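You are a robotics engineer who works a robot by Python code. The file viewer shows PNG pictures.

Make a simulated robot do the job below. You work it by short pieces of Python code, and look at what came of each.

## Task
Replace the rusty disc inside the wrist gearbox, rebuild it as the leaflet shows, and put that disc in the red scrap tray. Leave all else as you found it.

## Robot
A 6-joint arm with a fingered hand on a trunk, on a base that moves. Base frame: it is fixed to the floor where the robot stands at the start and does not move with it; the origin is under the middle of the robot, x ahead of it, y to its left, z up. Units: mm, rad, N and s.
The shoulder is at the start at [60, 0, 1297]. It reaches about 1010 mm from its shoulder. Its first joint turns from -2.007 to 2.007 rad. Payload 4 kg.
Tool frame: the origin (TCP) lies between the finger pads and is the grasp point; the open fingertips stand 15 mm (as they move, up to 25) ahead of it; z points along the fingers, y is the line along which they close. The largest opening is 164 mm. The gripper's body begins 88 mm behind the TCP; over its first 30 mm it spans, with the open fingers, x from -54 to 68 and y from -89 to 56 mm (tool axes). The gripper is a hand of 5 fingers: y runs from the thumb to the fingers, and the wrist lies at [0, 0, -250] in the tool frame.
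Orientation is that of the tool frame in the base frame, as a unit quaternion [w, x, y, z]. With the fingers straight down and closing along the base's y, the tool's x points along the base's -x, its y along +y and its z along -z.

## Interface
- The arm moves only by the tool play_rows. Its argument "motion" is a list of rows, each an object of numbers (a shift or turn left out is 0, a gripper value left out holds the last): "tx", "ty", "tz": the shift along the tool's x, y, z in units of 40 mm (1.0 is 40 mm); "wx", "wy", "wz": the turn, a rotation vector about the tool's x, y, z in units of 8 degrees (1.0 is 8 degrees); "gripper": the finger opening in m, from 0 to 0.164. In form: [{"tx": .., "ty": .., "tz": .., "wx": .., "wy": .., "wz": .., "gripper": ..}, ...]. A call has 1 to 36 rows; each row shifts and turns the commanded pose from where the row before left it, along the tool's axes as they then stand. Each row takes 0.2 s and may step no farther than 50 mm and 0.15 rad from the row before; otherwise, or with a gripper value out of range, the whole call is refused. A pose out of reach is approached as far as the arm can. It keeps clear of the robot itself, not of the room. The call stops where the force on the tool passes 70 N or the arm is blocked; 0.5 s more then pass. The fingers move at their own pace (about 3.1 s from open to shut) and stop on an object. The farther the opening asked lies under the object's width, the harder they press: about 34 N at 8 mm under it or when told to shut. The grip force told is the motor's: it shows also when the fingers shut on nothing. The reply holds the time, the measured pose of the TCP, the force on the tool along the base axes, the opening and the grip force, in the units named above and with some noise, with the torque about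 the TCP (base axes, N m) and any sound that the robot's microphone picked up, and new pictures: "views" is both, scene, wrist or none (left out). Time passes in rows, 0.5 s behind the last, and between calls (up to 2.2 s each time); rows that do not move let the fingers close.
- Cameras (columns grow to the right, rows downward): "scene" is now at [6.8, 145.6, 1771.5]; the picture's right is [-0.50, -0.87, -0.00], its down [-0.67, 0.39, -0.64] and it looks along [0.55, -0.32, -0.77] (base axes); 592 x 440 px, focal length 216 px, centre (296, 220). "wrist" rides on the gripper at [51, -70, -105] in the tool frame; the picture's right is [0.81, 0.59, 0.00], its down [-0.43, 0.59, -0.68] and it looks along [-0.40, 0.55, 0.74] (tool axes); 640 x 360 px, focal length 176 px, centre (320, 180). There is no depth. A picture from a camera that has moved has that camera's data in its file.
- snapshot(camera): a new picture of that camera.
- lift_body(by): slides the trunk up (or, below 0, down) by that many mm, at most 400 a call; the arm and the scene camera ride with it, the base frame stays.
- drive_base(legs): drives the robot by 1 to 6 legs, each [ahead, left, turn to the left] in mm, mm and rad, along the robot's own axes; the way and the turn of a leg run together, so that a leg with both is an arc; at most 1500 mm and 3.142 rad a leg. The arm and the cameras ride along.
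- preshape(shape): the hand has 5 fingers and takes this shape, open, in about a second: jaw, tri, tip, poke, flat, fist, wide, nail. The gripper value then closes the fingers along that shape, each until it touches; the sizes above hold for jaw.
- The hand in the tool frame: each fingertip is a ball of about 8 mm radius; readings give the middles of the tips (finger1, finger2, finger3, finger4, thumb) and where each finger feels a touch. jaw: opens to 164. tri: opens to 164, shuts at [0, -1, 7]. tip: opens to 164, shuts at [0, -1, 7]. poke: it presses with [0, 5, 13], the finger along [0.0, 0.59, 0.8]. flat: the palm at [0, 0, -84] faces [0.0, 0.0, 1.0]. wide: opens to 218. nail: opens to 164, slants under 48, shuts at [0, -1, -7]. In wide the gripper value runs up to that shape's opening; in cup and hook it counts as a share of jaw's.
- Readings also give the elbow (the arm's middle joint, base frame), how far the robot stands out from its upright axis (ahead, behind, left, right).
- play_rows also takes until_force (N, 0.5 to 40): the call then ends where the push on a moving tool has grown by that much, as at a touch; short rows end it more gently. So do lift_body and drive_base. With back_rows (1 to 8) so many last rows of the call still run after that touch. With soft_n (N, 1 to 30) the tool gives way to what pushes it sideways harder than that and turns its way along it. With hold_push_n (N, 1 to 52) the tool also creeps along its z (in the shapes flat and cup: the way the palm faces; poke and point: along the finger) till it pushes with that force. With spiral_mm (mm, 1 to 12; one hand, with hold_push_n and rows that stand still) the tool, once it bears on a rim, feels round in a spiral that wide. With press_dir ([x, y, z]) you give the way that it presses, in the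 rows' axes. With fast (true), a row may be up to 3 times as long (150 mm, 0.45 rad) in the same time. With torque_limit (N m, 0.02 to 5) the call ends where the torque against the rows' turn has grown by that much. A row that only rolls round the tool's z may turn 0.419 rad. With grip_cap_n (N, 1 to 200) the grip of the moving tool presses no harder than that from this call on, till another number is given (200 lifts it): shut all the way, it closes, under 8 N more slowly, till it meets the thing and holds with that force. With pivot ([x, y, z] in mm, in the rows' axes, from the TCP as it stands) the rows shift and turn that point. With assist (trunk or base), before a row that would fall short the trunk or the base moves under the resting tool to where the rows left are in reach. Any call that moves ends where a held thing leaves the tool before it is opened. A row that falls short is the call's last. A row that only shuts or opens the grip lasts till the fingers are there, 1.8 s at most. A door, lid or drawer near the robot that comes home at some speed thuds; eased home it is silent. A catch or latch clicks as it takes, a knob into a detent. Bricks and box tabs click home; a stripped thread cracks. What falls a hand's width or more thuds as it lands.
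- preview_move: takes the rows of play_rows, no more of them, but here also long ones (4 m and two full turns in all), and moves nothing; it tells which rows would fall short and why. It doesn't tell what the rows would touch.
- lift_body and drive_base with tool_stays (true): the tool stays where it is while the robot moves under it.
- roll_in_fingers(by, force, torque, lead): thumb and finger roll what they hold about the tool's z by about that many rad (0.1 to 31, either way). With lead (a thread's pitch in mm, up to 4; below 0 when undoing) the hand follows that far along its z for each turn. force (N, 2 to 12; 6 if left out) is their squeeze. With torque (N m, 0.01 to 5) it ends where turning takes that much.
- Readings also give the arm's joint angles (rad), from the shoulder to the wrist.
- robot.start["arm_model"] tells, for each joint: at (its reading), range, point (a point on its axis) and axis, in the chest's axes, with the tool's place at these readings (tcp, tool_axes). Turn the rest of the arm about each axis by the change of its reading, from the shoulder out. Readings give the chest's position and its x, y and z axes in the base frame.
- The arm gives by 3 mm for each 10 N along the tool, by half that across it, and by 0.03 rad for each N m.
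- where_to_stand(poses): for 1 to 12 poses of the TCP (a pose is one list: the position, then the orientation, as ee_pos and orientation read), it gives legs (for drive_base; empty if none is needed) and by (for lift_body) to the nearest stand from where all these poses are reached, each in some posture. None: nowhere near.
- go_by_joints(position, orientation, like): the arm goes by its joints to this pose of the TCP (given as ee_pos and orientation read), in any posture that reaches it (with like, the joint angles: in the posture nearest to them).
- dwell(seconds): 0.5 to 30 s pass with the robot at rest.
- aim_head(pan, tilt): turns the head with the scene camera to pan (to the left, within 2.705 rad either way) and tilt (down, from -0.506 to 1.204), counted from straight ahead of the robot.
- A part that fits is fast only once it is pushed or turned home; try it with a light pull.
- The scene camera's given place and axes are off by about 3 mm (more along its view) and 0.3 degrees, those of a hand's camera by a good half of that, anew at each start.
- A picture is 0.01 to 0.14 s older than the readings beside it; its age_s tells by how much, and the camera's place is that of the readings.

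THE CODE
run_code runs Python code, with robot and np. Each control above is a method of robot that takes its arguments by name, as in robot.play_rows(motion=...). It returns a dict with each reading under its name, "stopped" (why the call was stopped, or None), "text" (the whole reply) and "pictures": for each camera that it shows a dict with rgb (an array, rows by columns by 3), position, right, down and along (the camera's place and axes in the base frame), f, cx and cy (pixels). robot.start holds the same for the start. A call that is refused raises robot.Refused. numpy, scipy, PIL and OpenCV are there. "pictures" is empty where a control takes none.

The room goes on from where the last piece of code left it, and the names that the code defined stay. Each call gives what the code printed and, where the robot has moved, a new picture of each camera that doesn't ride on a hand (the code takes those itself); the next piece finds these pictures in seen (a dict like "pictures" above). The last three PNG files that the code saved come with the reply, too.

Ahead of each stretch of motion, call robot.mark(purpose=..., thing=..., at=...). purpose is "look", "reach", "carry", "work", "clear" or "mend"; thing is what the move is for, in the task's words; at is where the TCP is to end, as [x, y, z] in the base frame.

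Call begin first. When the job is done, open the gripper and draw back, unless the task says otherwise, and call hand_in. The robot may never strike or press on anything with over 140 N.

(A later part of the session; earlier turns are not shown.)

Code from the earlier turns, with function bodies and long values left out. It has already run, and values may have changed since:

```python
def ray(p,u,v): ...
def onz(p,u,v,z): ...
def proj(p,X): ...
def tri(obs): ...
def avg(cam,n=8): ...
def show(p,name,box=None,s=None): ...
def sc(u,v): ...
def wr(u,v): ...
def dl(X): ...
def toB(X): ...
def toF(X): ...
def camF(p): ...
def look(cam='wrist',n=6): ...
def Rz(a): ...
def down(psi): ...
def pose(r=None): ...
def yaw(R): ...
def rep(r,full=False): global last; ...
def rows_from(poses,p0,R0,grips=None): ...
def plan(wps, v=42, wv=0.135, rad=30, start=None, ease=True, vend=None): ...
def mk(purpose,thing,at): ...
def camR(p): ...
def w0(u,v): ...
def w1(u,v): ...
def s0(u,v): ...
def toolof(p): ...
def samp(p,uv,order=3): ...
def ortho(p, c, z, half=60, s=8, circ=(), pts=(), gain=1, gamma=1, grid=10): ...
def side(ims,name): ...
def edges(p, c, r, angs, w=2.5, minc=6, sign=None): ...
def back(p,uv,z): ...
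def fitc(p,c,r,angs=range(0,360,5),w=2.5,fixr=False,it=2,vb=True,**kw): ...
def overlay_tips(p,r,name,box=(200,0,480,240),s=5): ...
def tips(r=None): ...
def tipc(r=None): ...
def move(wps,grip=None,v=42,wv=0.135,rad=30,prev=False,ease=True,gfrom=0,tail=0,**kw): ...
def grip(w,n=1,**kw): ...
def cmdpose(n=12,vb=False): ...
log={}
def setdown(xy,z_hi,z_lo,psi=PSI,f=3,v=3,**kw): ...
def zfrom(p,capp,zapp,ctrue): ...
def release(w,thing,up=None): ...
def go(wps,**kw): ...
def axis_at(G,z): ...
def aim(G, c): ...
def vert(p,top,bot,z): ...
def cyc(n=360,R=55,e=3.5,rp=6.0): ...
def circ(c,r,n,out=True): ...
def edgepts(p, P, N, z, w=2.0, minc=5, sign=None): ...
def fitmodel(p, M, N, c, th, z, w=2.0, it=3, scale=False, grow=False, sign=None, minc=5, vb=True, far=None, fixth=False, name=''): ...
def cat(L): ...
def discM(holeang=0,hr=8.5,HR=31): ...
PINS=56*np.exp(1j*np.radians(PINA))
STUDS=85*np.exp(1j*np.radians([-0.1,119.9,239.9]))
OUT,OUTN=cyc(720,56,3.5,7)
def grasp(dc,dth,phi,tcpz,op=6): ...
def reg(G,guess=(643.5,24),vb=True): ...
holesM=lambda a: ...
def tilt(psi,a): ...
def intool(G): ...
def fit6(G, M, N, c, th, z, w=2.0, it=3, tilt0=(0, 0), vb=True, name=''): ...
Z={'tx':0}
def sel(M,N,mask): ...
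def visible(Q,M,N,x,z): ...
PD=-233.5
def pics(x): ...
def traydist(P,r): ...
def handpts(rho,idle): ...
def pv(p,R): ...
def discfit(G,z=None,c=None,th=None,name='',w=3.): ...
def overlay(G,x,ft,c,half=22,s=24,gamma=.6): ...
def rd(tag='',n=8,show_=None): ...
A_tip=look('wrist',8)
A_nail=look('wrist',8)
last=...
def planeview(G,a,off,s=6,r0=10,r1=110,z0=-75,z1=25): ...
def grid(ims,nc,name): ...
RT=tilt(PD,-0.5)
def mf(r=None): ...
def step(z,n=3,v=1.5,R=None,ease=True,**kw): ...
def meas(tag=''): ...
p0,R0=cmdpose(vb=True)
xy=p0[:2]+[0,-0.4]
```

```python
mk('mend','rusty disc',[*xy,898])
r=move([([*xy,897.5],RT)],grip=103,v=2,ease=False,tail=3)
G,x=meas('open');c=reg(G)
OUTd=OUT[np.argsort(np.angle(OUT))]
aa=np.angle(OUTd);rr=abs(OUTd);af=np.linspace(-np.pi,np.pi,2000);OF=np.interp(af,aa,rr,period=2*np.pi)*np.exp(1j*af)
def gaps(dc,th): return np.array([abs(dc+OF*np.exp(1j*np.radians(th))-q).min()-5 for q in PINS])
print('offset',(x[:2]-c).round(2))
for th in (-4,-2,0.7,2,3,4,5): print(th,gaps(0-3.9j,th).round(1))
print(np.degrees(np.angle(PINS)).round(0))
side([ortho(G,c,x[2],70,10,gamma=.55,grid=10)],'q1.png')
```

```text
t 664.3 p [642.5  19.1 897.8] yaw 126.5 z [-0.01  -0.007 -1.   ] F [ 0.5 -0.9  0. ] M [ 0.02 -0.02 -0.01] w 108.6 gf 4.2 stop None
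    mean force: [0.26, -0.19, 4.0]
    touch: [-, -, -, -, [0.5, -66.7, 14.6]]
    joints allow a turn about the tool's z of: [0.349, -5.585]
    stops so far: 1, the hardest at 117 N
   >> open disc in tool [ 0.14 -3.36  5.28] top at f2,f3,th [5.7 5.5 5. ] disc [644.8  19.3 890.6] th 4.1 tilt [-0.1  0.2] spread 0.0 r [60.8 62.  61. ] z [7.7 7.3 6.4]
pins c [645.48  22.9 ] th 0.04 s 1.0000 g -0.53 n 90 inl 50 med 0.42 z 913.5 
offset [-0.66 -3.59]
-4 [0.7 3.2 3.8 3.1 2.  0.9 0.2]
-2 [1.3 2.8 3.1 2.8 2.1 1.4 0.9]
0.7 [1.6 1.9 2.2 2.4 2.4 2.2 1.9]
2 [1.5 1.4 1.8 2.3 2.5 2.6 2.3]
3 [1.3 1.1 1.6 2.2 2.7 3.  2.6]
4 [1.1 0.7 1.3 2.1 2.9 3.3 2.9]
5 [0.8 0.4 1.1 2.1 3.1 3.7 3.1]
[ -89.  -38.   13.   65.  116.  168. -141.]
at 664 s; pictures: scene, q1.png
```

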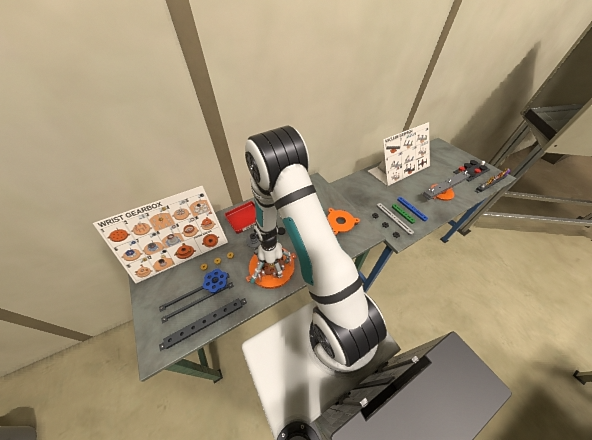

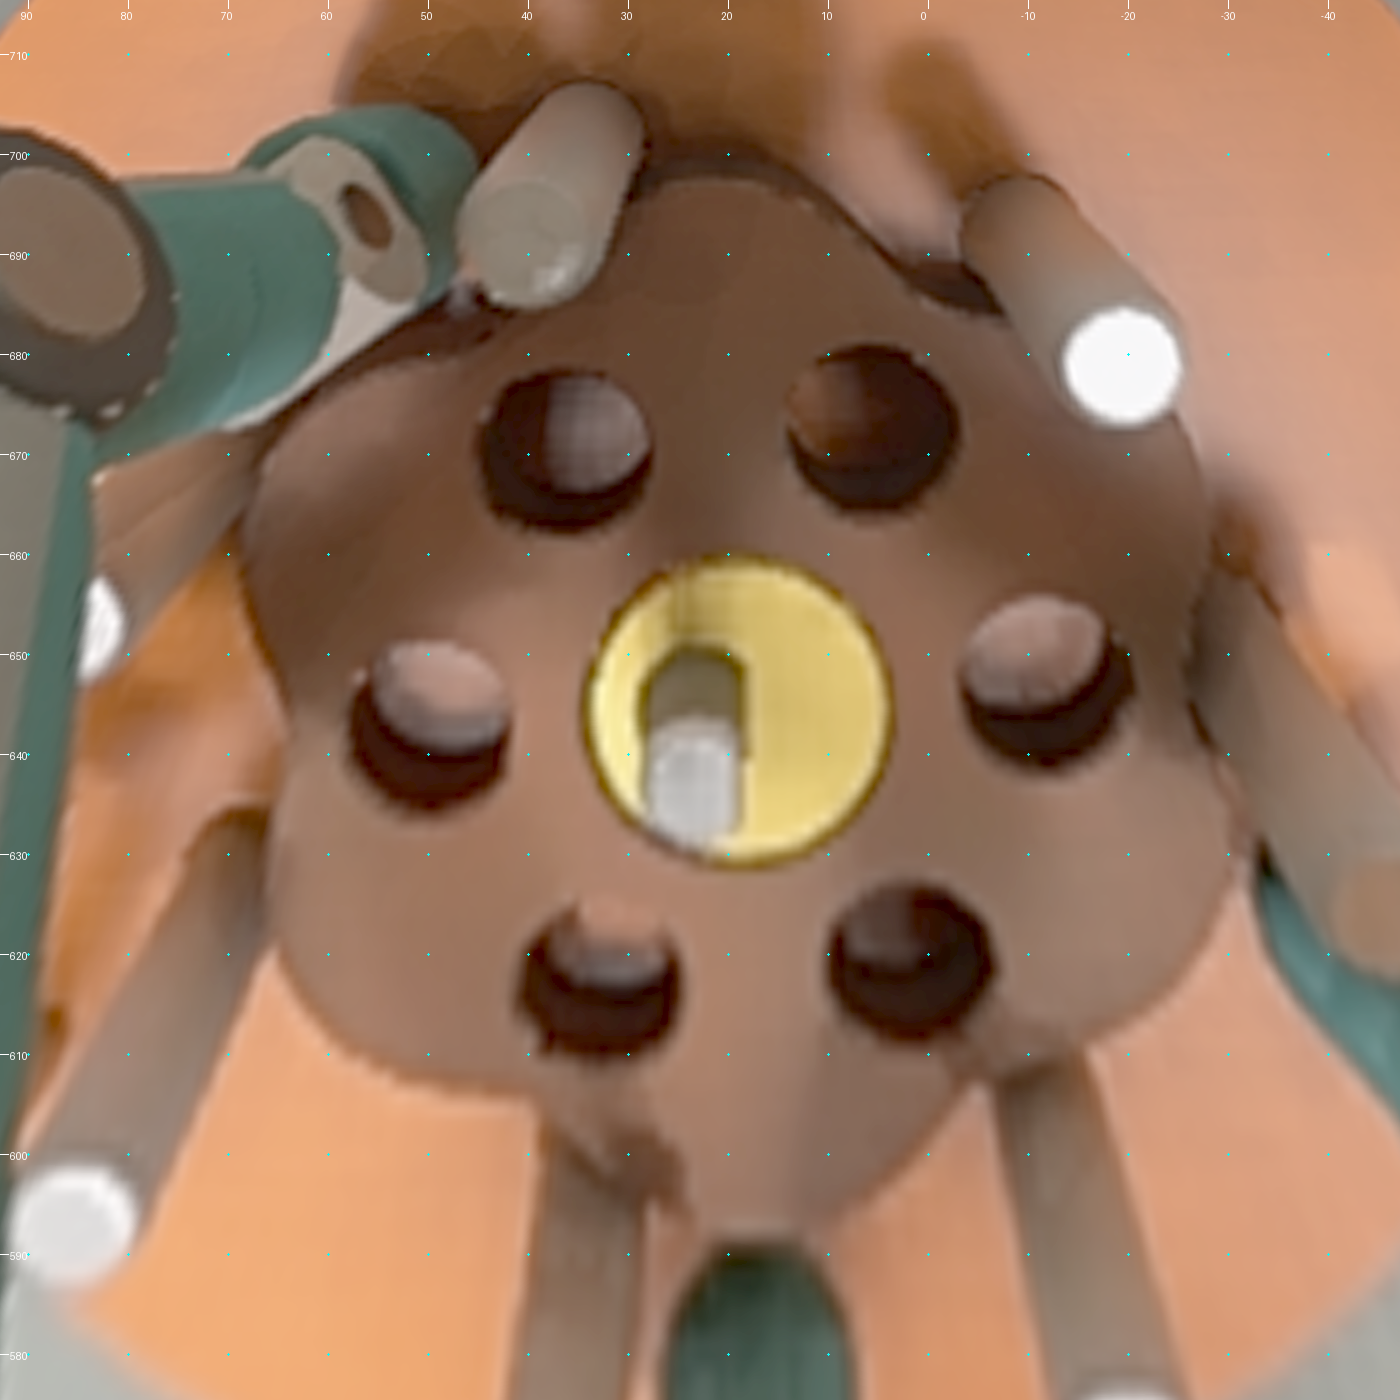

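```python
h=grasp(0-3.9j,4,218,897);print([np.round(y,1) for y in h]);dd=complex(0,-3.9)-h[0];Rr=down(-232);print('disc in tool',(Rr.T@[dd.real,dd.imag,0]).round(2))
def camfit(G,x):
    cc,rc,E=fitc(G,(x[0],x[1],x[2]),14.0,w=1.3,vb=False);return cc,rc
print(camfit(G,x),x[:2])
R1=tilt(-232,-0.5);xy=np.array([643.3,18.7])
r=move([([*xy,898.3],R1)],v=2,wv=0.015,ease=False)
r=rep(robot.play_rows(motion=[Z]*3+[{'gripper':0.084}]+[Z]*4,hold_push_n=10,grip_cap_n=12));p0,R0=cmdpose(vb=True);G,x=meas('g7');print(camfit(G,x),x[:2].round(2))
```

```text
[np.complex128(-2.8-5.4j), np.float64(56.6), array([  7.,   1., -20.]), array([5.4, 5.8, 6.7]), array([ 4.6, 54.7, 34.9]), array([38.9, -4.9])]
disc in tool [ 0.53 -3.15  0.  ]
(array([644.29716936,  18.9614155 , 890.56796577]), np.float64(14.480781174463422)) [644.81776116  19.30987746]
t 665.2 p [643.4  18.8 899.4] yaw 127.9 z [-0.011 -0.009 -1.   ] F [ 0.8 -0.7  0. ] M [-0.04 -0.04 -0.03] w 106.1 gf 0.1 stop None
    joints allow a turn about the tool's z of: [0.524, -5.411]
    stops so far: 1, the hardest at 117 N
t 667.3 p [642.8  18.5 897.2] yaw 128.0 z [-0.005 -0.005 -1.   ] F [ 0.3  0.6 11.7] M [ 0.02 -0.03  0.07] w 97.2 gf 11.2 stop None
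    mean force: [0.24, 0.22, 8.95]
    touch: [-, [35.1, 46.9, 13.8], [-35.7, 46.4, 14.1], -, [-0.2, -57.2, 13.9]]
    joints allow a turn about the tool's z of: [0.524, -5.411]
    stops so far: 1, the hardest at 117 N
  cmd [644.03  18.89 893.39] yaw 128.0 [-0.0079 -0.0051 -1.    ] meas-cmd [-1.3 -0.4  3.8]
   >> g7 disc in tool [-0.18 -2.07  4.74] top at f2,f3,th [5.  4.9 4.5] disc [644.3  18.6 891.2] th 4.4 tilt [-0.   0.1] spread 0.0 r [58.3 59.9 54.7] z [6.6 5.8 6.4]
(array([643.92617804,  18.25420385, 891.20202009]), np.float64(14.474698335839255)) [644.28  18.6 ]
at 667 s; pictures: scene
```

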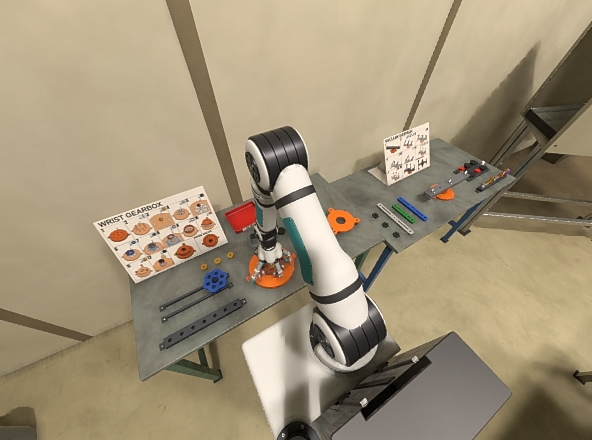

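```python
r=rep(robot.play_rows(motion=[Z]*4,hold_push_n=7));G,x=meas('g7b');print(camfit(G,x),x[:2].round(2))
if 92.8<last['grip_width']<95.8:
    mk('work','rusty disc',[*xy,897])
    r=rep(robot.play_rows(motion=[dict(wz=1/8)]*3+[Z]*3,hold_push_n=6,pivot=[0,-3.3,0]));p0,R0=cmdpose(vb=True);G,x=meas('g7c');print(camfit(G,x),x[:2].round(2))
```

```text
t 668.6 p [642.2  17.9 897.8] yaw 127.8 z [-0.007 -0.009 -1.   ] F [ 0.8 -1.1  7.9] M [-0.03 -0.08 -0.06] w 91.1 gf 11.7 stop None
    mean force: [0.18, -0.42, 7.7]
    touch: [-, [29.4, 41.6, 9.0], [-32.8, 42.8, 7.6], -, [-1.2, -49.9, 8.2]]
    joints allow a turn about the tool's z of: [0.524, -5.411]
    stops so far: 1, the hardest at 117 N
   >> g7b disc in tool [-0.52 -2.77  4.86] top at f2,f3,th [5.3 5.  4.6] disc [644.3  18.7 891.2] th 4.4 tilt [0.  0.1] spread 0.0 r [54.4 55.4 51.5] z [6.4 6.  6.2]
(array([643.84048449,  18.3881113 , 891.16396052]), np.float64(14.474455686325744)) [644.29  18.7 ]
at 669 s; pictures: scene
```

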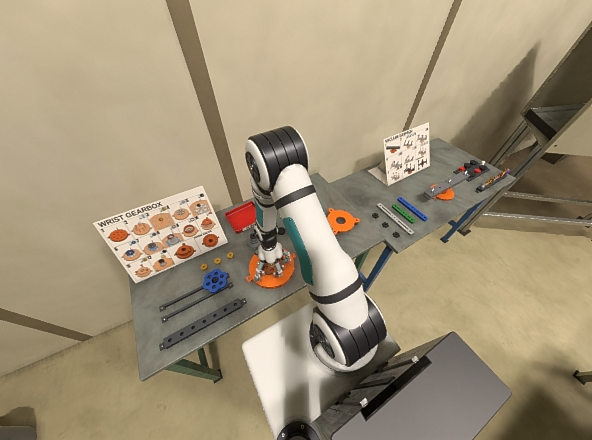

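```python
mk('work','rusty disc',[*xy,897])
r=rep(robot.play_rows(motion=[dict(wz=1.15/8)]*3+[Z]*2,hold_push_n=4,pivot=[0,-3.3,0]));p0,R0=cmdpose(vb=True);G,x=meas('g7c');print(camfit(G,x),x[:2].round(2))
```

```text
t 670.1 p [643.9  18.5 900.2] yaw 124.8 z [-0.006 -0.005 -1.   ] F [-0.1 -0.2  9.9] M [-0.04  0.02  0.13] w 86.2 gf 4.8 stop None
    mean force: [-0.44, -0.77, 7.52]
    touch: [-, [29.9, 40.8, 7.8], [-30.8, 42.8, 8.6], -, [-0.2, -46.7, 8.1]]
    joints allow a turn about the tool's z of: [0.349, -5.585]
    stops so far: 1, the hardest at 117 N
  cmd [643.65  18.68 895.69] yaw 124.6 [-0.0068 -0.006  -1.    ] meas-cmd [ 0.3 -0.1  4.5]
   >> g7c disc in tool [-0.09 -1.73  7.28] top at f2,f3,th [7.6 7.5 7. ] disc [643.5  20.1 891.8] th 3.3 tilt [ 0.2 -0. ] spread 0.0 r [52.6 53.7 48.1] z [6.2 5.3 5.8]
(array([643.14701019,  20.01099707, 891.82516365]), np.float64(14.469550618198895)) [643.53  20.13]
at 670 s; pictures: scene
```

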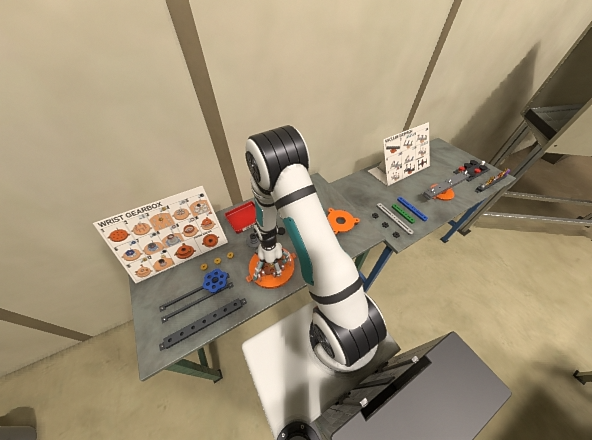

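```python
mk('mend','rusty disc',[*xy,965])
r=grip(102,2)
r=go([([*xy,965],tilt(-234,-0.5))],v=25)
r=rep(robot.preshape(shape='tri'));print(np.array(last['fingertips']))
r=grip(102,4);print(np.array(last['fingertips']))
A_tri=look('wrist',8)
grid([planeview(g,180,-9,5) for g in (A_tip,A_nail,A_tri)]+[planeview(g,36,8,5) for g in (A_tip,A_nail,A_tri)],3,'f5.png')
```

```text
t 673.1 p [643.7  18.8 903.4] yaw 124.8 z [-0.006 -0.005 -1.   ] F [ 0.5 -0.4  0.9] M [-0.    0.03  0.  ] w 102.6 gf 0.1 stop None
    mean force: [-0.5, 0.07, 2.86]
    joints allow a turn about the tool's z of: [0.349, -5.585]
    stops so far: 1, the hardest at 117 N
  tips centre [643.94  18.71] dia 102.4 z [897.  898.2 897. ]
t 674.6 p [643.5  18.6 966.8] yaw 126.1 z [-0.006 -0.005 -1.   ] F [0.6 0.9 0.4] M [-0.03 -0.01 -0.05] w 102.5 gf 0.1 stop None
    joints allow a turn about the tool's z of: [0.349, -5.585]
    stops so far: 1, the hardest at 117 N
t 675.5 p [643.5  18.6 966.6] yaw 126.1 z [-0.006 -0.005 -1.   ] F [-0.5 -0.3 -0.7] M [ 0.01 -0.01 -0.03] w 160.8 gf 0.0 stop None
    stops so far: 1, the hardest at 117 N
[[ 112.8  -36.6  -11.1]
 [  52.8   72.9    6.6]
 [ -53.1   72.     6.5]
 [-112.6  -37.   -10.6]
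 [  -1.   -90.2    7.1]]
t 677.9 p [643.5  18.6 966.6] yaw 126.1 z [-0.006 -0.005 -1.   ] F [-0.3  1.2  0.2] M [ 0.06 -0.01 -0.01] w 102.1 gf 0.1 stop None
    mean force: [0.07, 0.0, 0.1]
    joints allow a turn about the tool's z of: [0.349, -5.585]
    stops so far: 1, the hardest at 117 N
  tips centre [643.93  17.75] dia 102.2 z [960.2 959.5 959.6]
[[ 110.1  -36.7   -7.8]
 [  34.9   48.4    6.8]
 [ -35.1   46.9    7.4]
 [-113.2  -36.   -11.7]
 [  -0.2  -59.     6.6]]
at 678 s; pictures: scene, f5.png
```

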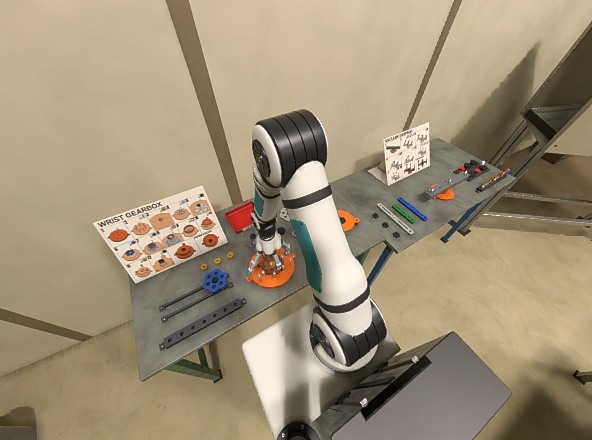

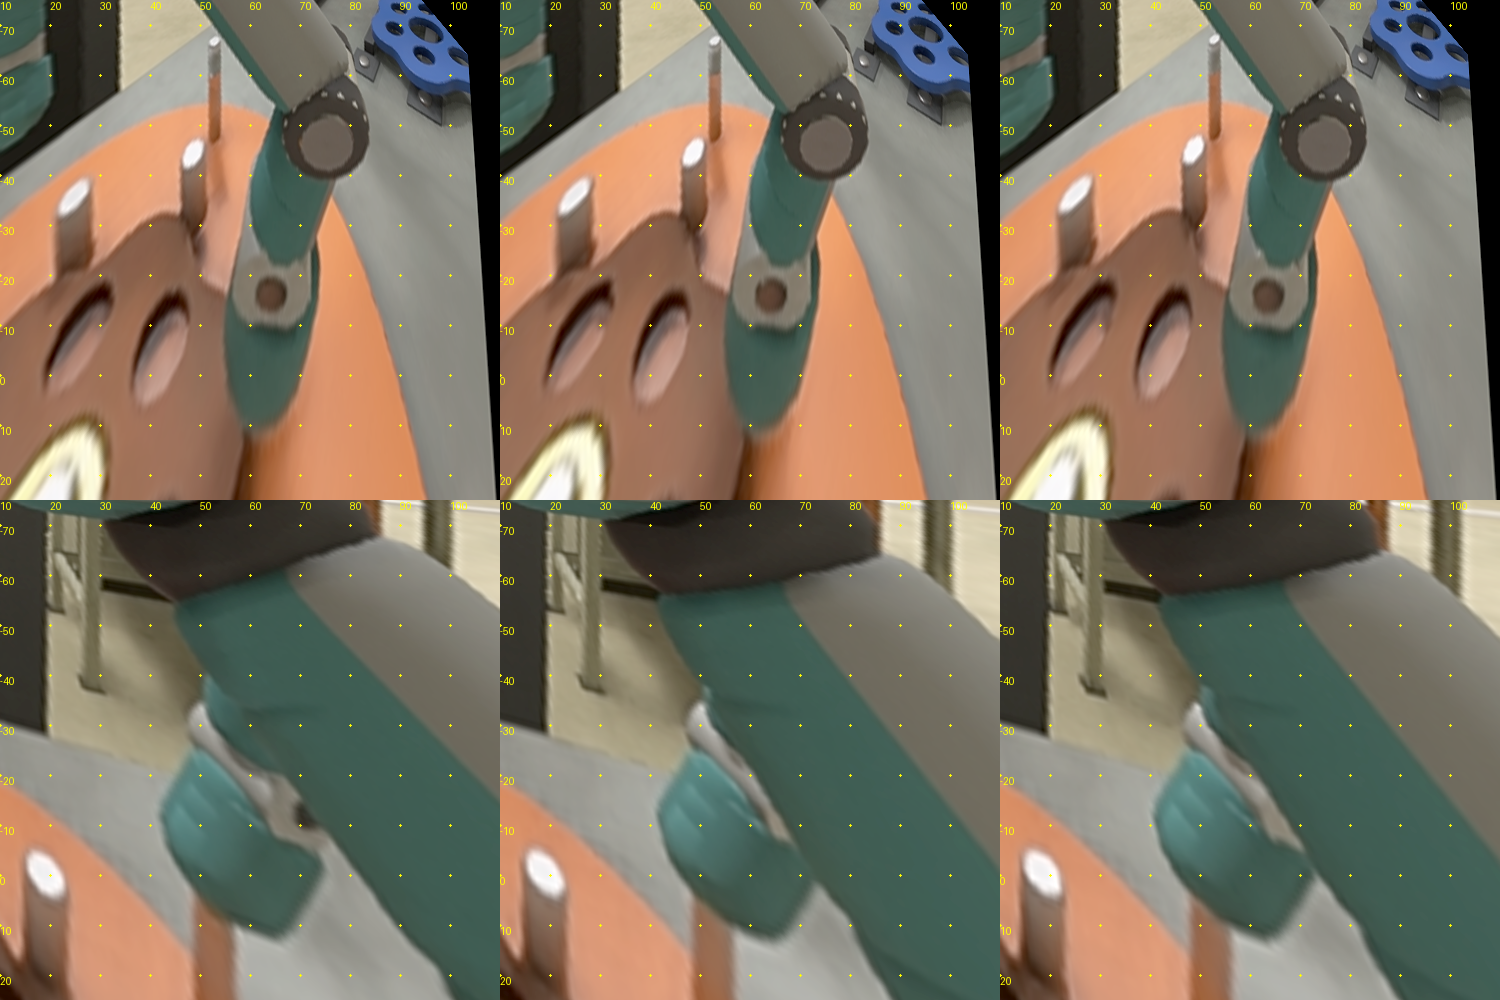

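```python
G=look('wrist',10);c=reg(G);rd.c=c+[0,-3.8];rd.z=891.3;rd.th=3.3;G,x=meas('hover');print(x[:2]-c)
def contact(h,u,dc,th,off):
    P=dc+OF*np.exp(1j*np.radians(th))
    for rho in np.arange(90,10,-0.1):
        d=abs(h+rho*u-P);i=d.argmin()
        if d[i]<=off: return rho,P[i],(h+rho*u-P[i])/d[i]
def gcheck(h,phi,dc,th,rho0=None,angs=(36,-36,180),pins=None,vb=True):
    pins=PINS if pins is None else pins
    U=[np.exp(1j*np.radians(phi+a)) for a in angs];C=[contact(h,u,dc,th,5 if a==180 else 7) for u,a in zip(U,angs)]
    rho=np.array([c_[0] for c_ in C]);rho0=rho0 or rho.max()+4
    def cl(u,a,b,pts,r,hw):
        q=(pts-h)/u;return (np.hypot(np.maximum(np.maximum(a-q.real,q.real-b),0),np.maximum(abs(q.imag)-hw,0))-r-np.maximum(hw-abs(q.imag),0)*((q.real>a)&(q.real<b))).min()
    pc=[cl(u,r_-5,rho0+20,pins,5,9.5) for u,r_ in zip(U,rho)]
    sc=[cl(u,r_-5,max(rho0+20,88),STUDS,4,10.3) for u,r_ in zip(U,rho)]
    ic=[cl(np.exp(1j*np.radians(phi+a)),65,125,STUDS,4,10.3) for a in(108,-108)] if len(angs)==3 else []
    an=[np.degrees(np.angle(c_[2]/u)) for c_,u in zip(C,U)]
    Pc=np.array([c_[1] for c_ in C])-dc;sh=np.linalg.lstsq(np.array([Pc.real,Pc.imag,np.ones(len(Pc))]),[0,0,1],rcond=None)[0]
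    out=dict(rho=rho.round(1),pin=np.round(pc,1),stud=np.round(sc,1),idle=np.round(ic,1),ang=np.round(an),share=sh.round(2))
    if vb: print('phi',phi,'h',np.round(h,1),out)
    return out
dc=0-3.9j
gcheck(dc+3.3*np.exp(1j*np.radians(216.5)),216.5,dc,4)
for s in (9,13,17):
    best=[]
    for phi in np.arange(212,226,1.):
        u=np.exp(1j*np.radians(phi))
        for t in np.arange(-8,9,1.):
            h=dc+(s+1j*t)*u;o=gcheck(h,phi,dc,rd.th,vb=False)
            best.append((min(o['pin'].min(),o['stud'].min(),o['idle'].min()+3)-0.15*abs(o['rho'][0]-o['rho'][1]),phi,t))
    for b in sorted(best)[-3:]: print(s,np.round(b,1),end=' ');gcheck(dc+(s+1j*b[2])*np.exp(1j*np.radians(b[1])),b[1],dc,rd.th)
```

```text
pins c [643.18  22.95] th 0.25 s 1.0000 g -0.39 n 89 inl 79 med 0.16 z 913.5 
   >> hover disc in tool [ 0.2  -3.72 73.23] top at f2,f3,th [73.8 73.7 72.7] disc [644.1  19.6 892.9] th 3.2 tilt [ 0.  -0.1] spread 0.0 r [59.7 58.6 59. ] z [6.8 7.4 6.6]
[ 0.90891363 -3.30985942]
phi 216.5 h (-2.7-5.9j) {'rho': array([56.3, 56.7, 54. ]), 'pin': array([4.7, 3.7, 4.3]), 'stud': array([ 3.5, 54.1, 33.2]), 'idle': array([41.3, -1.9]), 'ang': array([  5.,   0., -14.]), 'share': array([0.27, 0.24, 0.49])}
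9 [ -1.7 215.    2. ] phi 215.0 h (-6.2-10.7j) {'rho': array([50.7, 52.9, 59.4]), 'pin': array([7.7, 7.2, 0.9]), 'stud': array([-0.3, 50.6, 29.4]), 'idle': array([49. , -4.4]), 'ang': array([2., 9., 0.]), 'share': array([0.22, 0.28, 0.5 ])}
9 [ -1.6 214.    3. ] phi 214.0 h (-5.8-11.4j) {'rho': array([50.2, 53.4, 59.6]), 'pin': array([ 8. ,  7.1, -1.1]), 'stud': array([-0.9, 50.8, 27.1]), 'idle': array([50.5, -2.6]), 'ang': array([ 2., 10., 10.]), 'share': array([0.2, 0.3, 0.5])}
9 [ -1.6 215.    3. ] phi 215.0 h (-5.7-11.5j) {'rho': array([50.1, 53.3, 59.5]), 'pin': array([ 7. ,  8. , -0.1]), 'stud': array([ 0.5, 49.8, 28.4]), 'idle': array([49.3, -4.1]), 'ang': array([ 3., 11.,  5.]), 'share': array([0.21, 0.3 , 0.5 ])}
13 [ -0.8 225.   -7. ] phi 225.0 h (-14.1-8.1j) {'rho': array([51.3, 44.2, 68.8]), 'pin': array([7.6, 9.2, 0.3]), 'stud': array([ 3.6, 45.8, 50.2]), 'idle': array([37.8, -2.3]), 'ang': array([-7., 10., -5.]), 'share': array([0.38, 0.14, 0.48])}
13 [ -0.7 225.   -5. ] phi 225.0 h (-12.7-9.6j) {'rho': array([50.3, 45. , 68.5]), 'pin': array([6. , 7.5, 2.3]), 'stud': array([ 5.2, 44.2, 48.2]), 'idle': array([38.5, -2.9]), 'ang': array([ -5.,  14., -11.]), 'share': array([0.36, 0.16, 0.48])}
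13 [ -0.5 225.   -6. ] phi 225.0 h (-13.4-8.8j) {'rho': array([50.8, 44.6, 68.6]), 'pin': array([6.8, 8.4, 1.3]), 'stud': array([ 4.4, 45. , 49.2]), 'idle': array([38.1, -2.6]), 'ang': array([-6., 11., -9.]), 'share': array([0.37, 0.15, 0.48])}
17 [  2.1 225.   -2. ] phi 225.0 h (-13.4-14.5j) {'rho': array([45.3, 41.9, 71.8]), 'pin': array([5.9, 2.6, 5.3]), 'stud': array([ 5.3, 39.4, 45.2]), 'idle': array([43.2, -0. ]), 'ang': array([ -4.,  24., -18.]), 'share': array([0.32, 0.2 , 0.48])}
17 [  2.6 225.   -4. ] phi 225.0 h (-14.8-13.1j) {'rho': array([46.3, 41.4, 72.3]), 'pin': array([7.5, 4.3, 3.3]), 'stud': array([ 3.7, 41.1, 47.2]), 'idle': array([42.6,  0.6]), 'ang': array([ -7.,  21., -13.]), 'share': array([0.35, 0.17, 0.48])}
17 [  2.7 225.   -3. ] phi 225.0 h (-14.1-13.8j) {'rho': array([45.8, 41.7, 72. ]), 'pin': array([6.7, 3.5, 4.3]), 'stud': array([ 4.5, 40.2, 46.2]), 'idle': array([42.9,  0.3]), 'ang': array([ -6.,  22., -16.]), 'share': array([0.33, 0.18, 0.48])}
at 678 s; pictures: none, as the robot has not moved
```

```python
PD2=-225;R2=tilt(PD2,-1.2)
def want(x,tgt,G,R=None):
    # cmd xy so that the fitted disc centre sits at tgt (tool x,y) when the hand is lowered straight with attitude R
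    p,Rm=toolof(G);pc,Rc=cmdpose();R=Rc if R is None else R
    return pc[:2]+(x[:2]-(R@np.array([*tgt,5.]))[:2]-p[:2])
xy=np.array([643.2,18.7])+(down(-233.5)@[0.2,-3.4,0])[:2]-(R2@[3,-17,5])[:2];print(xy)
mk('mend','rusty disc',[*xy,897])
r=move([([*xy,962],R2)],grip=136,v=8,wv=0.04,tail=1)
r=move([([*xy,934],R2)],v=10,until_force=4)
G,x=meas('off17');show(G,'r2.png',(120,0,520,320),3);xy=want(x,(3,-17),G);print(xy)
```

```text
[631.98662126  10.73881017]
t 679.4 p [631.5  11.2 961.7] yaw 134.9 z [-0.018 -0.017 -1.   ] F [ 0.2 -0.5  0.1] M [0.03 0.03 0.02] w 136.4 gf 0.1 stop None
    joints allow a turn about the tool's z of: [0.524, -5.411]
    stops so far: 1, the hardest at 117 N
t 681.0 p [633.3  10.9 935.1] yaw 134.9 z [-0.018 -0.017 -1.   ] F [ 0.4 -0.3 -0.4] M [ 0.    0.02 -0.02] w 136.4 gf 0.1 stop None
    joints allow a turn about the tool's z of: [0.524, -5.411]
    stops so far: 1, the hardest at 117 N
   >> off17 disc in tool [  3.1  -17.93  40.9 ] top at f2,f3,th [42.6 43.  39.6] disc [645.1  20.4 892. ] th 3.3 tilt [-0.1 -0.4] spread 0.0 r [75.4 75.2 75.8] z [7.6 7.2 7.2]
[632.37979435  10.71160057]
at 681 s; pictures: scene, r2.png
```

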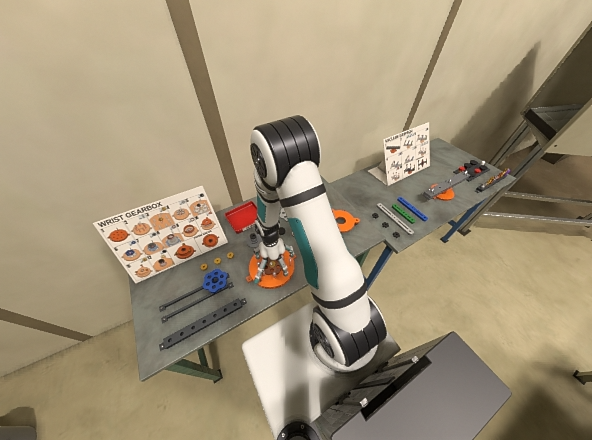

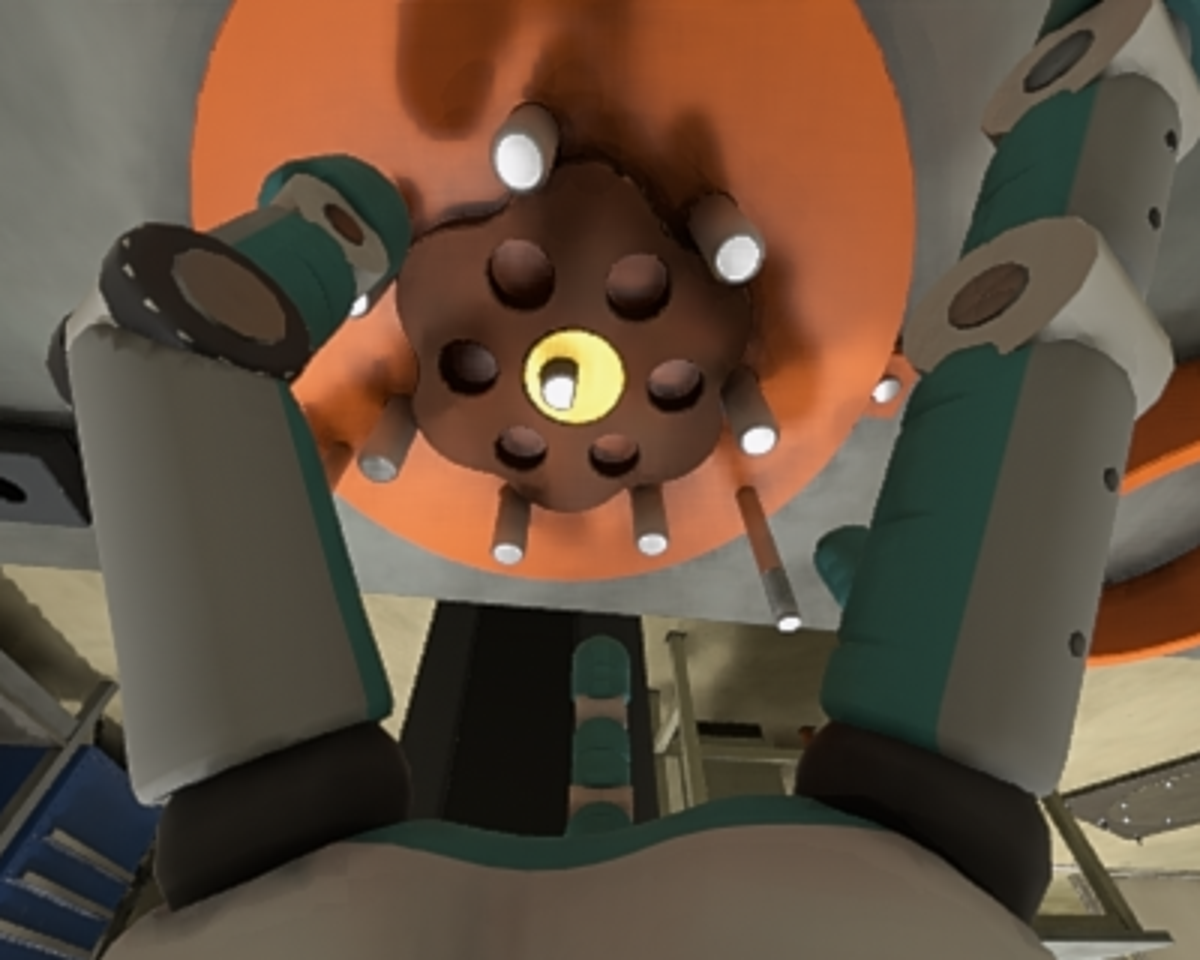

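```python
R2=tilt(PD2,-1.05)
r=move([([*xy,899.5],R2)],v=5,ease=False,until_force=4)
r=rep(robot.play_rows(motion=[Z]*4,hold_push_n=5));G,x=meas('off17 floor')
```

```text
t 682.9 p [630.5  11.  899.9] yaw 134.9 z [-0.016 -0.017 -1.   ] F [-0.9  0.2 -0.5] M [-0.01 -0.02 -0.02] w 136.4 gf 0.1 stop None
    joints allow a turn about the tool's z of: [0.524, -5.411]
    stops so far: 1, the hardest at 117 N
t 684.1 p [631.9  11.1 896.6] yaw 135.2 z [-0.008 -0.011 -1.   ] F [-0.1 -0.2  5.4] M [ 0.24 -0.18  0.05] w 136.3 gf 0.0 stop None
    mean force: [-0.74, 0.42, 2.54]
    touch: [-, -, -, [-82.1, -36.1, -44.6], [-1.1, -81.4, 13.8]]
    joints allow a turn about the tool's z of: [0.524, -5.411]
    stops so far: 1, the hardest at 117 N
   >> off17 floor disc in tool [  4.19 -17.41   4.49] top at f2,f3,th [5.5 5.3 3.8] disc [643.5  20.4 891.2] th 3.3 tilt [-0.  0.] spread 0.0 r [75.4 75.2 75.8] z [7.6 7.2 7.2]
at 684 s; pictures: scene
```

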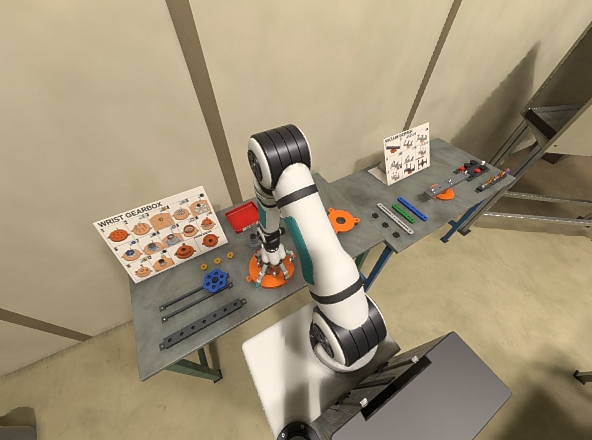

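```python
r=rep(robot.play_rows(motion=[dict(tz=-1.6/40),dict(wz=-0.8/8),dict(wz=-0.8/8),dict(tz=1.0/40)],pivot=[4,-17,0]))
r=rep(robot.play_rows(motion=[Z,{'gripper':0.050}]+[Z]*9,hold_push_n=5,grip_cap_n=12));p0,R0=cmdpose(vb=True);G,x=meas('off17 closed');print(np.array(last['fingertips']));show(G,'r2.png',(120,0,520,320),3)
```

```text
t 685.1 p [630.9  10.4 896.4] yaw 136.7 z [-0.014 -0.009 -1.   ] F [-1.2 -0.3  3.8] M [ 0.22 -0.19  0.09] w 136.3 gf 0.1 stop None
    touch: [-, -, -, -, [1.4, -80.2, 13.5]]
    joints allow a turn about the tool's z of: [0.524, -5.411]
    stops so far: 1, the hardest at 117 N
t 688.2 p [632.7  10.1 897.4] yaw 136.5 z [-0.014 -0.009 -1.   ] F [ 3.2 -0.7  4.8] M [ 0.07  0.03 -0.05] w 89.8 gf 12.3 stop None
    mean force: [0.9, -0.84, 4.2]
    touch: [-, [24.3, 33.2, 7.0], [-23.2, 29.3, 12.0], -, [0.3, -65.4, 6.8]]
    joints allow a turn about the tool's z of: [0.524, -5.411]
    stops so far: 1, the hardest at 117 N
  cmd [631.3   10.11 894.82] yaw 136.6 [-0.014  -0.0135 -0.9998] meas-cmd [ 1.4 -0.   2.6]
   >> off17 closed disc in tool [  2.5  -15.33   4.22] top at f2,f3,th [4.8 4.8 3.7] disc [643.1  18.1 892.2] th 5.0 tilt [-0.2  0.1] spread 0.0 r [42.2 38.9 66.1] z [6.  6.4 5.9]
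[[ 94.8 -31.7   3.7]
 [ 24.8  34.2   6. ]
 [-21.2  32.6   6.4]
 [-93.1 -29.5   3.2]
 [ -0.4 -66.1   5.9]]
at 688 s; pictures: scene, r2.png
```

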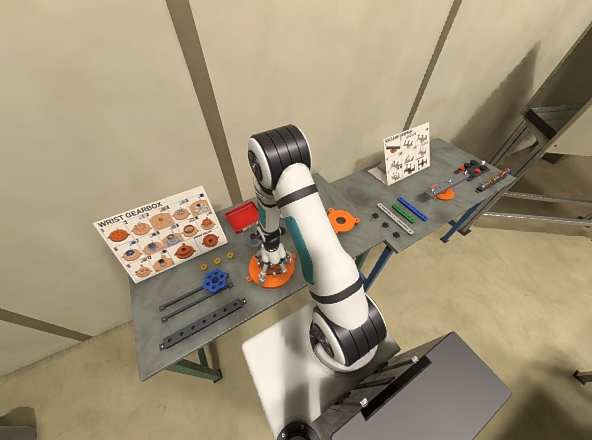

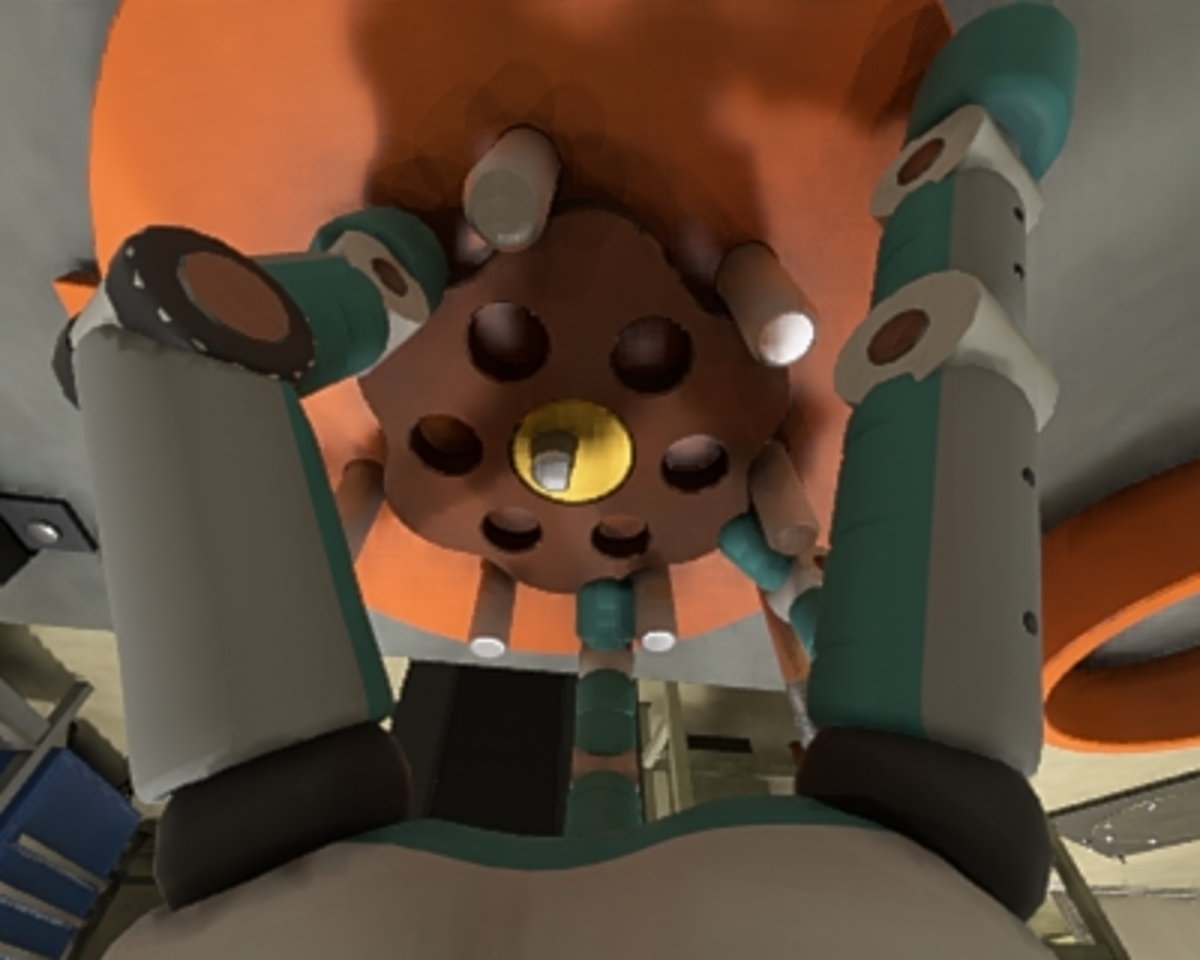

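```python
mk('work','rusty disc',[*p0[:2],897])
r=rep(robot.play_rows(motion=[dict(wz=1.25/8)]*4+[Z],pivot=[2.5,-15.3,0],torque_limit=0.7));p0,R0=cmdpose(vb=True);G,x=meas('turned');print(camfit(G,x),x[:2].round(2))
for s in (5,6.5):
    best=[]
    for phi in np.arange(213,221,.5):
        u=np.exp(1j*np.radians(phi))
        for t in np.arange(-3,4,.5):
            h=dc+(s+1j*t)*u;o=gcheck(h,phi,dc,rd.th,vb=False)
            best.append((min(o['pin'].min(),o['stud'].min(),o['idle'].min()+6)-0.3*abs(o['rho'][0]-o['rho'][1]),phi,t))
    for b in sorted(best)[-3:]: print(s,np.round(b,1),end=' ');gcheck(dc+(s+1j*b[2])*np.exp(1j*np.radians(b[1])),b[1],dc,rd.th)
```

```text
t 689.4 p [631.8  10.5 896.9] yaw 132.1 z [-0.01  -0.008 -1.   ] F [ 3.8 -5.4  4.5] M [-0.02  0.02  0.51] w 88.6 gf 11.6 stop None
    touch: [-, [23.5, 31.7, 9.0], [-20.9, 29.3, 12.5], [-86.1, -32.5, -17.1], [-1.6, -64.4, 5.6]]
    joints allow a turn about the tool's z of: [0.524, -5.411]
    stops so far: 1, the hardest at 117 N
  cmd [630.64  11.59 894.55] yaw 131.6 [-0.0148 -0.0125 -0.9998] meas-cmd [ 1.2 -1.1  2.3]
   >> turned disc in tool [  1.29 -16.59   4.13] top at f2,f3,th [4.8 4.7 3.5] disc [643.7  19.1 890.8] th 3.6 tilt [-0.   0.1] spread 0.0 r [42.4 38.2 66.1] z [5.8 6.5 5.9]
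(array([643.64258299,  19.01348875, 890.79843612]), np.float64(14.561614817237608)) [643.75  19.09]
5 [  2.3 216.5   1. ] phi 216.5 h (-3.4-7.7j) {'rho': array([54.3, 55.9, 55.6]), 'pin': array([4.9, 5.5, 3.3]), 'stud': array([ 3.3, 52.3, 32.2]), 'idle': array([43.2, -3.2]), 'ang': array([  6.,   3., -11.]), 'share': array([0.25, 0.26, 0.49])}
5 [  2.4 216.5   0.5] phi 216.5 h (-3.7-7.3j) {'rho': array([54.6, 55.6, 55.7]), 'pin': array([5.3, 5.1, 3.8]), 'stud': array([ 2.9, 52.7, 32.7]), 'idle': array([43. , -3.3]), 'ang': array([  4.,   4., -14.]), 'share': array([0.26, 0.25, 0.49])}
5 [  2.4 216.5   0. ] phi 216.5 h (-4-6.9j) {'rho': array([55. , 55.3, 55.8]), 'pin': array([5.7, 4.7, 4.3]), 'stud': array([ 2.5, 53.1, 33.2]), 'idle': array([42.9, -3.5]), 'ang': array([  4.,   2., -15.]), 'share': array([0.27, 0.24, 0.49])}
6.5 [  1.1 216.    0.5] phi 216.0 h (-5-8.1j) {'rho': array([53.5, 54.3, 57.1]), 'pin': array([6.6, 5.5, 3.3]), 'stud': array([ 1.3, 52.3, 32.1]), 'idle': array([45., -4.]), 'ang': array([  3.,   5., -10.]), 'share': array([0.26, 0.25, 0.49])}
6.5 [  1.3 216.    1. ] phi 216.0 h (-4.7-8.5j) {'rho': array([53.2, 54.6, 57. ]), 'pin': array([6.2, 5.9, 2.8]), 'stud': array([ 1.7, 51.9, 31.6]), 'idle': array([45.2, -3.9]), 'ang': array([ 3.,  6., -9.]), 'share': array([0.25, 0.26, 0.49])}
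6.5 [  1.5 216.    1.5] phi 216.0 h (-4.4-8.9j) {'rho': array([52.9, 54.8, 57. ]), 'pin': array([5.8, 6.3, 2.3]), 'stud': array([ 2.1, 51.5, 31.1]), 'idle': array([45.3, -3.7]), 'ang': array([ 4.,  6., -5.]), 'share': array([0.24, 0.27, 0.49])}
at 689 s; pictures: scene
```

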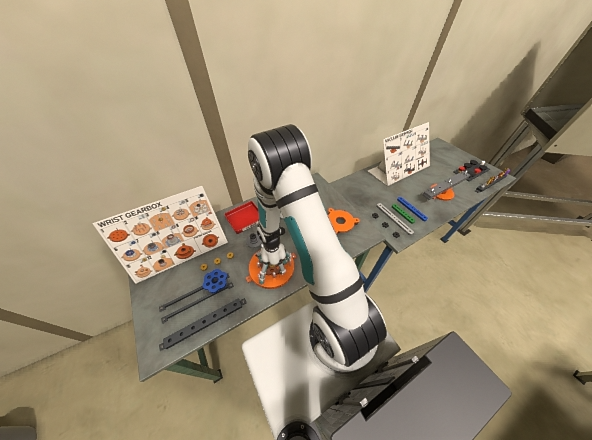

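```python
mk('mend','rusty disc',[641.5,17,897])
r=rep(robot.play_rows(motion=[dict(wz=-1.75/8)]*2+[{'gripper':0.130},Z],pivot=[1.3,-16.6,0]))
R3=tilt(PD,-0.65)
xy=np.array([643.2,18.7])+(down(-233.5)@[0.2,-3.4,0])[:2]-(R3@[-0.8,-5.6,5])[:2];print(xy)
p0,R0=cmdpose()
r=move([([*p0[:2],906],R0),([*xy,906],R3)],v=3.5,wv=0.035,ease=False,rad=2,until_force=5)
r=grip(104,2)
G,x=meas('s5');xy=want(x,(-0.8,-5.6),G);print(xy);print(camfit(G,x),x[:2].round(2))
```

```text
t 692.2 p [631.9  12.4 896.6] yaw 135.3 z [-0.004 -0.009 -1.   ] F [0.2 1.5 7.6] M [ 0.29 -0.26  0.05] w 127.8 gf 10.2 stop None
    mean force: [0.46, 0.33, 3.89]
    touch: [-, [43.5, 52.3, 15.8], [-43.4, 53.9, 15.5], [-81.2, -35.1, -45.5], [-0.1, -81.3, 15.3]]
    joints allow a turn about the tool's z of: [0.524, -5.411]
    stops so far: 1, the hardest at 117 N
[642.07222373  16.62148689]
t 693.2 p [630.4  12.  899.3] yaw 135.0 z [-0.013 -0.014 -1.   ] F [-1.2  0.1  0.2] M [-0.02  0.    0.03] w 124.1 gf 0.1 stop stopped in row 3: the held thing left the tool; the commanded pose is now the measured one
    joints allow a turn about the tool's z of: [0.524, -5.411]
    stops so far: 1, the hardest at 117 N
    stopped in row 3: the held thing left the tool; the commanded pose is now the measured one
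t 695.6 p [632.8   9.9 901.9] yaw 135.0 z [-0.001 -0.004 -1.   ] F [ 1.7 -0.5  7.4] M [ 0.33 -0.38 -0.02] w 104.7 gf 0.1 stop None
    mean force: [2.12, 0.53, 3.47]
    touch: [-, -, -, [-82.6, -35.1, -40.3], [0.5, -60.9, 10.3]]
    joints allow a turn about the tool's z of: [0.524, -5.411]
    stops so far: 1, the hardest at 117 N
  tips centre [634.39   9.65] dia 104.3 z [895.4 895.9 894.9]
   >> s5 disc in tool [  2.92 -15.36   9.13] top at f2,f3,th [9.2 8.8 9.2] disc [643.3  18.8 891.9] th 5.9 tilt [-0.1  0.3] spread 0.0 r [60.1 58.6 61.1] z [6.7 6.1 6.8]
[640.585794    14.91561429]
(array([643.25193645,  18.99972338, 891.86524071]), np.float64(14.69391328999168)) [643.31  18.77]
at 696 s; pictures: scene
```

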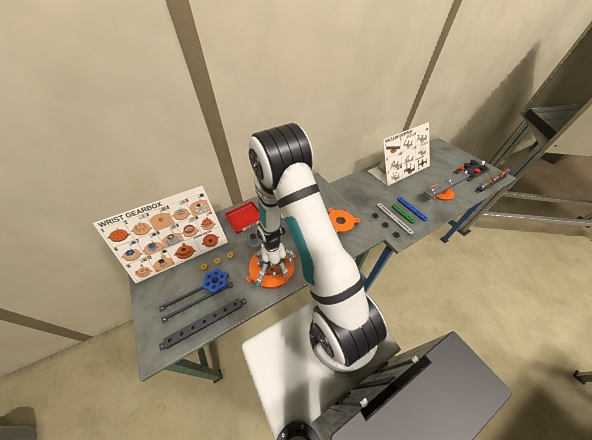

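```python
xy=np.array([642.1,16.6]);p0,R0=cmdpose()
r=go([([*p0[:2],912],tilt(-225,-0.65)),([*xy,912],R3)],v=4,wv=0.04,ease=False,rad=3)
G,x=meas('s5');xy=want(x,(-0.8,-5.6),G);print(xy);cc,rc=camfit(G,x);c=reg(G);print('cam',cc.round(2),'disc-pins',(x[:2]-c).round(2),'cam-pins',(cc[:2]-c).round(2))
G1_=log['rust0'];
side([ortho(G,c,902,25,14,gamma=.7,grid=5),ortho(G1_,reg(G1_),902,25,14,gamma=.7,grid=5)],'q1.png')
side([ortho(G,c,x[2],70,10,gamma=.55,grid=10)],'q2.png')
```

```text
t 697.5 p [641.8  17.4 913.3] yaw 126.5 z [-0.013 -0.009 -1.   ] F [0.2 0.3 0.3] M [-0.06  0.02  0.05] w 103.7 gf 0.1 stop None
    joints allow a turn about the tool's z of: [0.349, -5.585]
    stops so far: 1, the hardest at 117 N
   >> s5 disc in tool [-0.35 -4.44 19.86] top at f2,f3,th [20.7 20.4 19.2] disc [642.4  18.4 891.8] th 5.8 tilt [0.2 0.1] spread 0.0 r [60.1 58.6 60.1] z [6.7 6.1 7.6]
[641.06899557  15.65903301]
pins c [642.74  22.39] th -0.02 s 1.0000 g -0.51 n 99 inl 70 med 0.26 z 913.5 
cam [642.13  18.52 891.75] disc-pins [-0.29 -3.99] cam-pins [-0.62 -3.86]
pins c [644.25  22.63] th 0.06 s 1.0000 g -0.64 n 98 inl 74 med 0.19 z 913.5
at 698 s; pictures: scene, q1.png, q2.png
```

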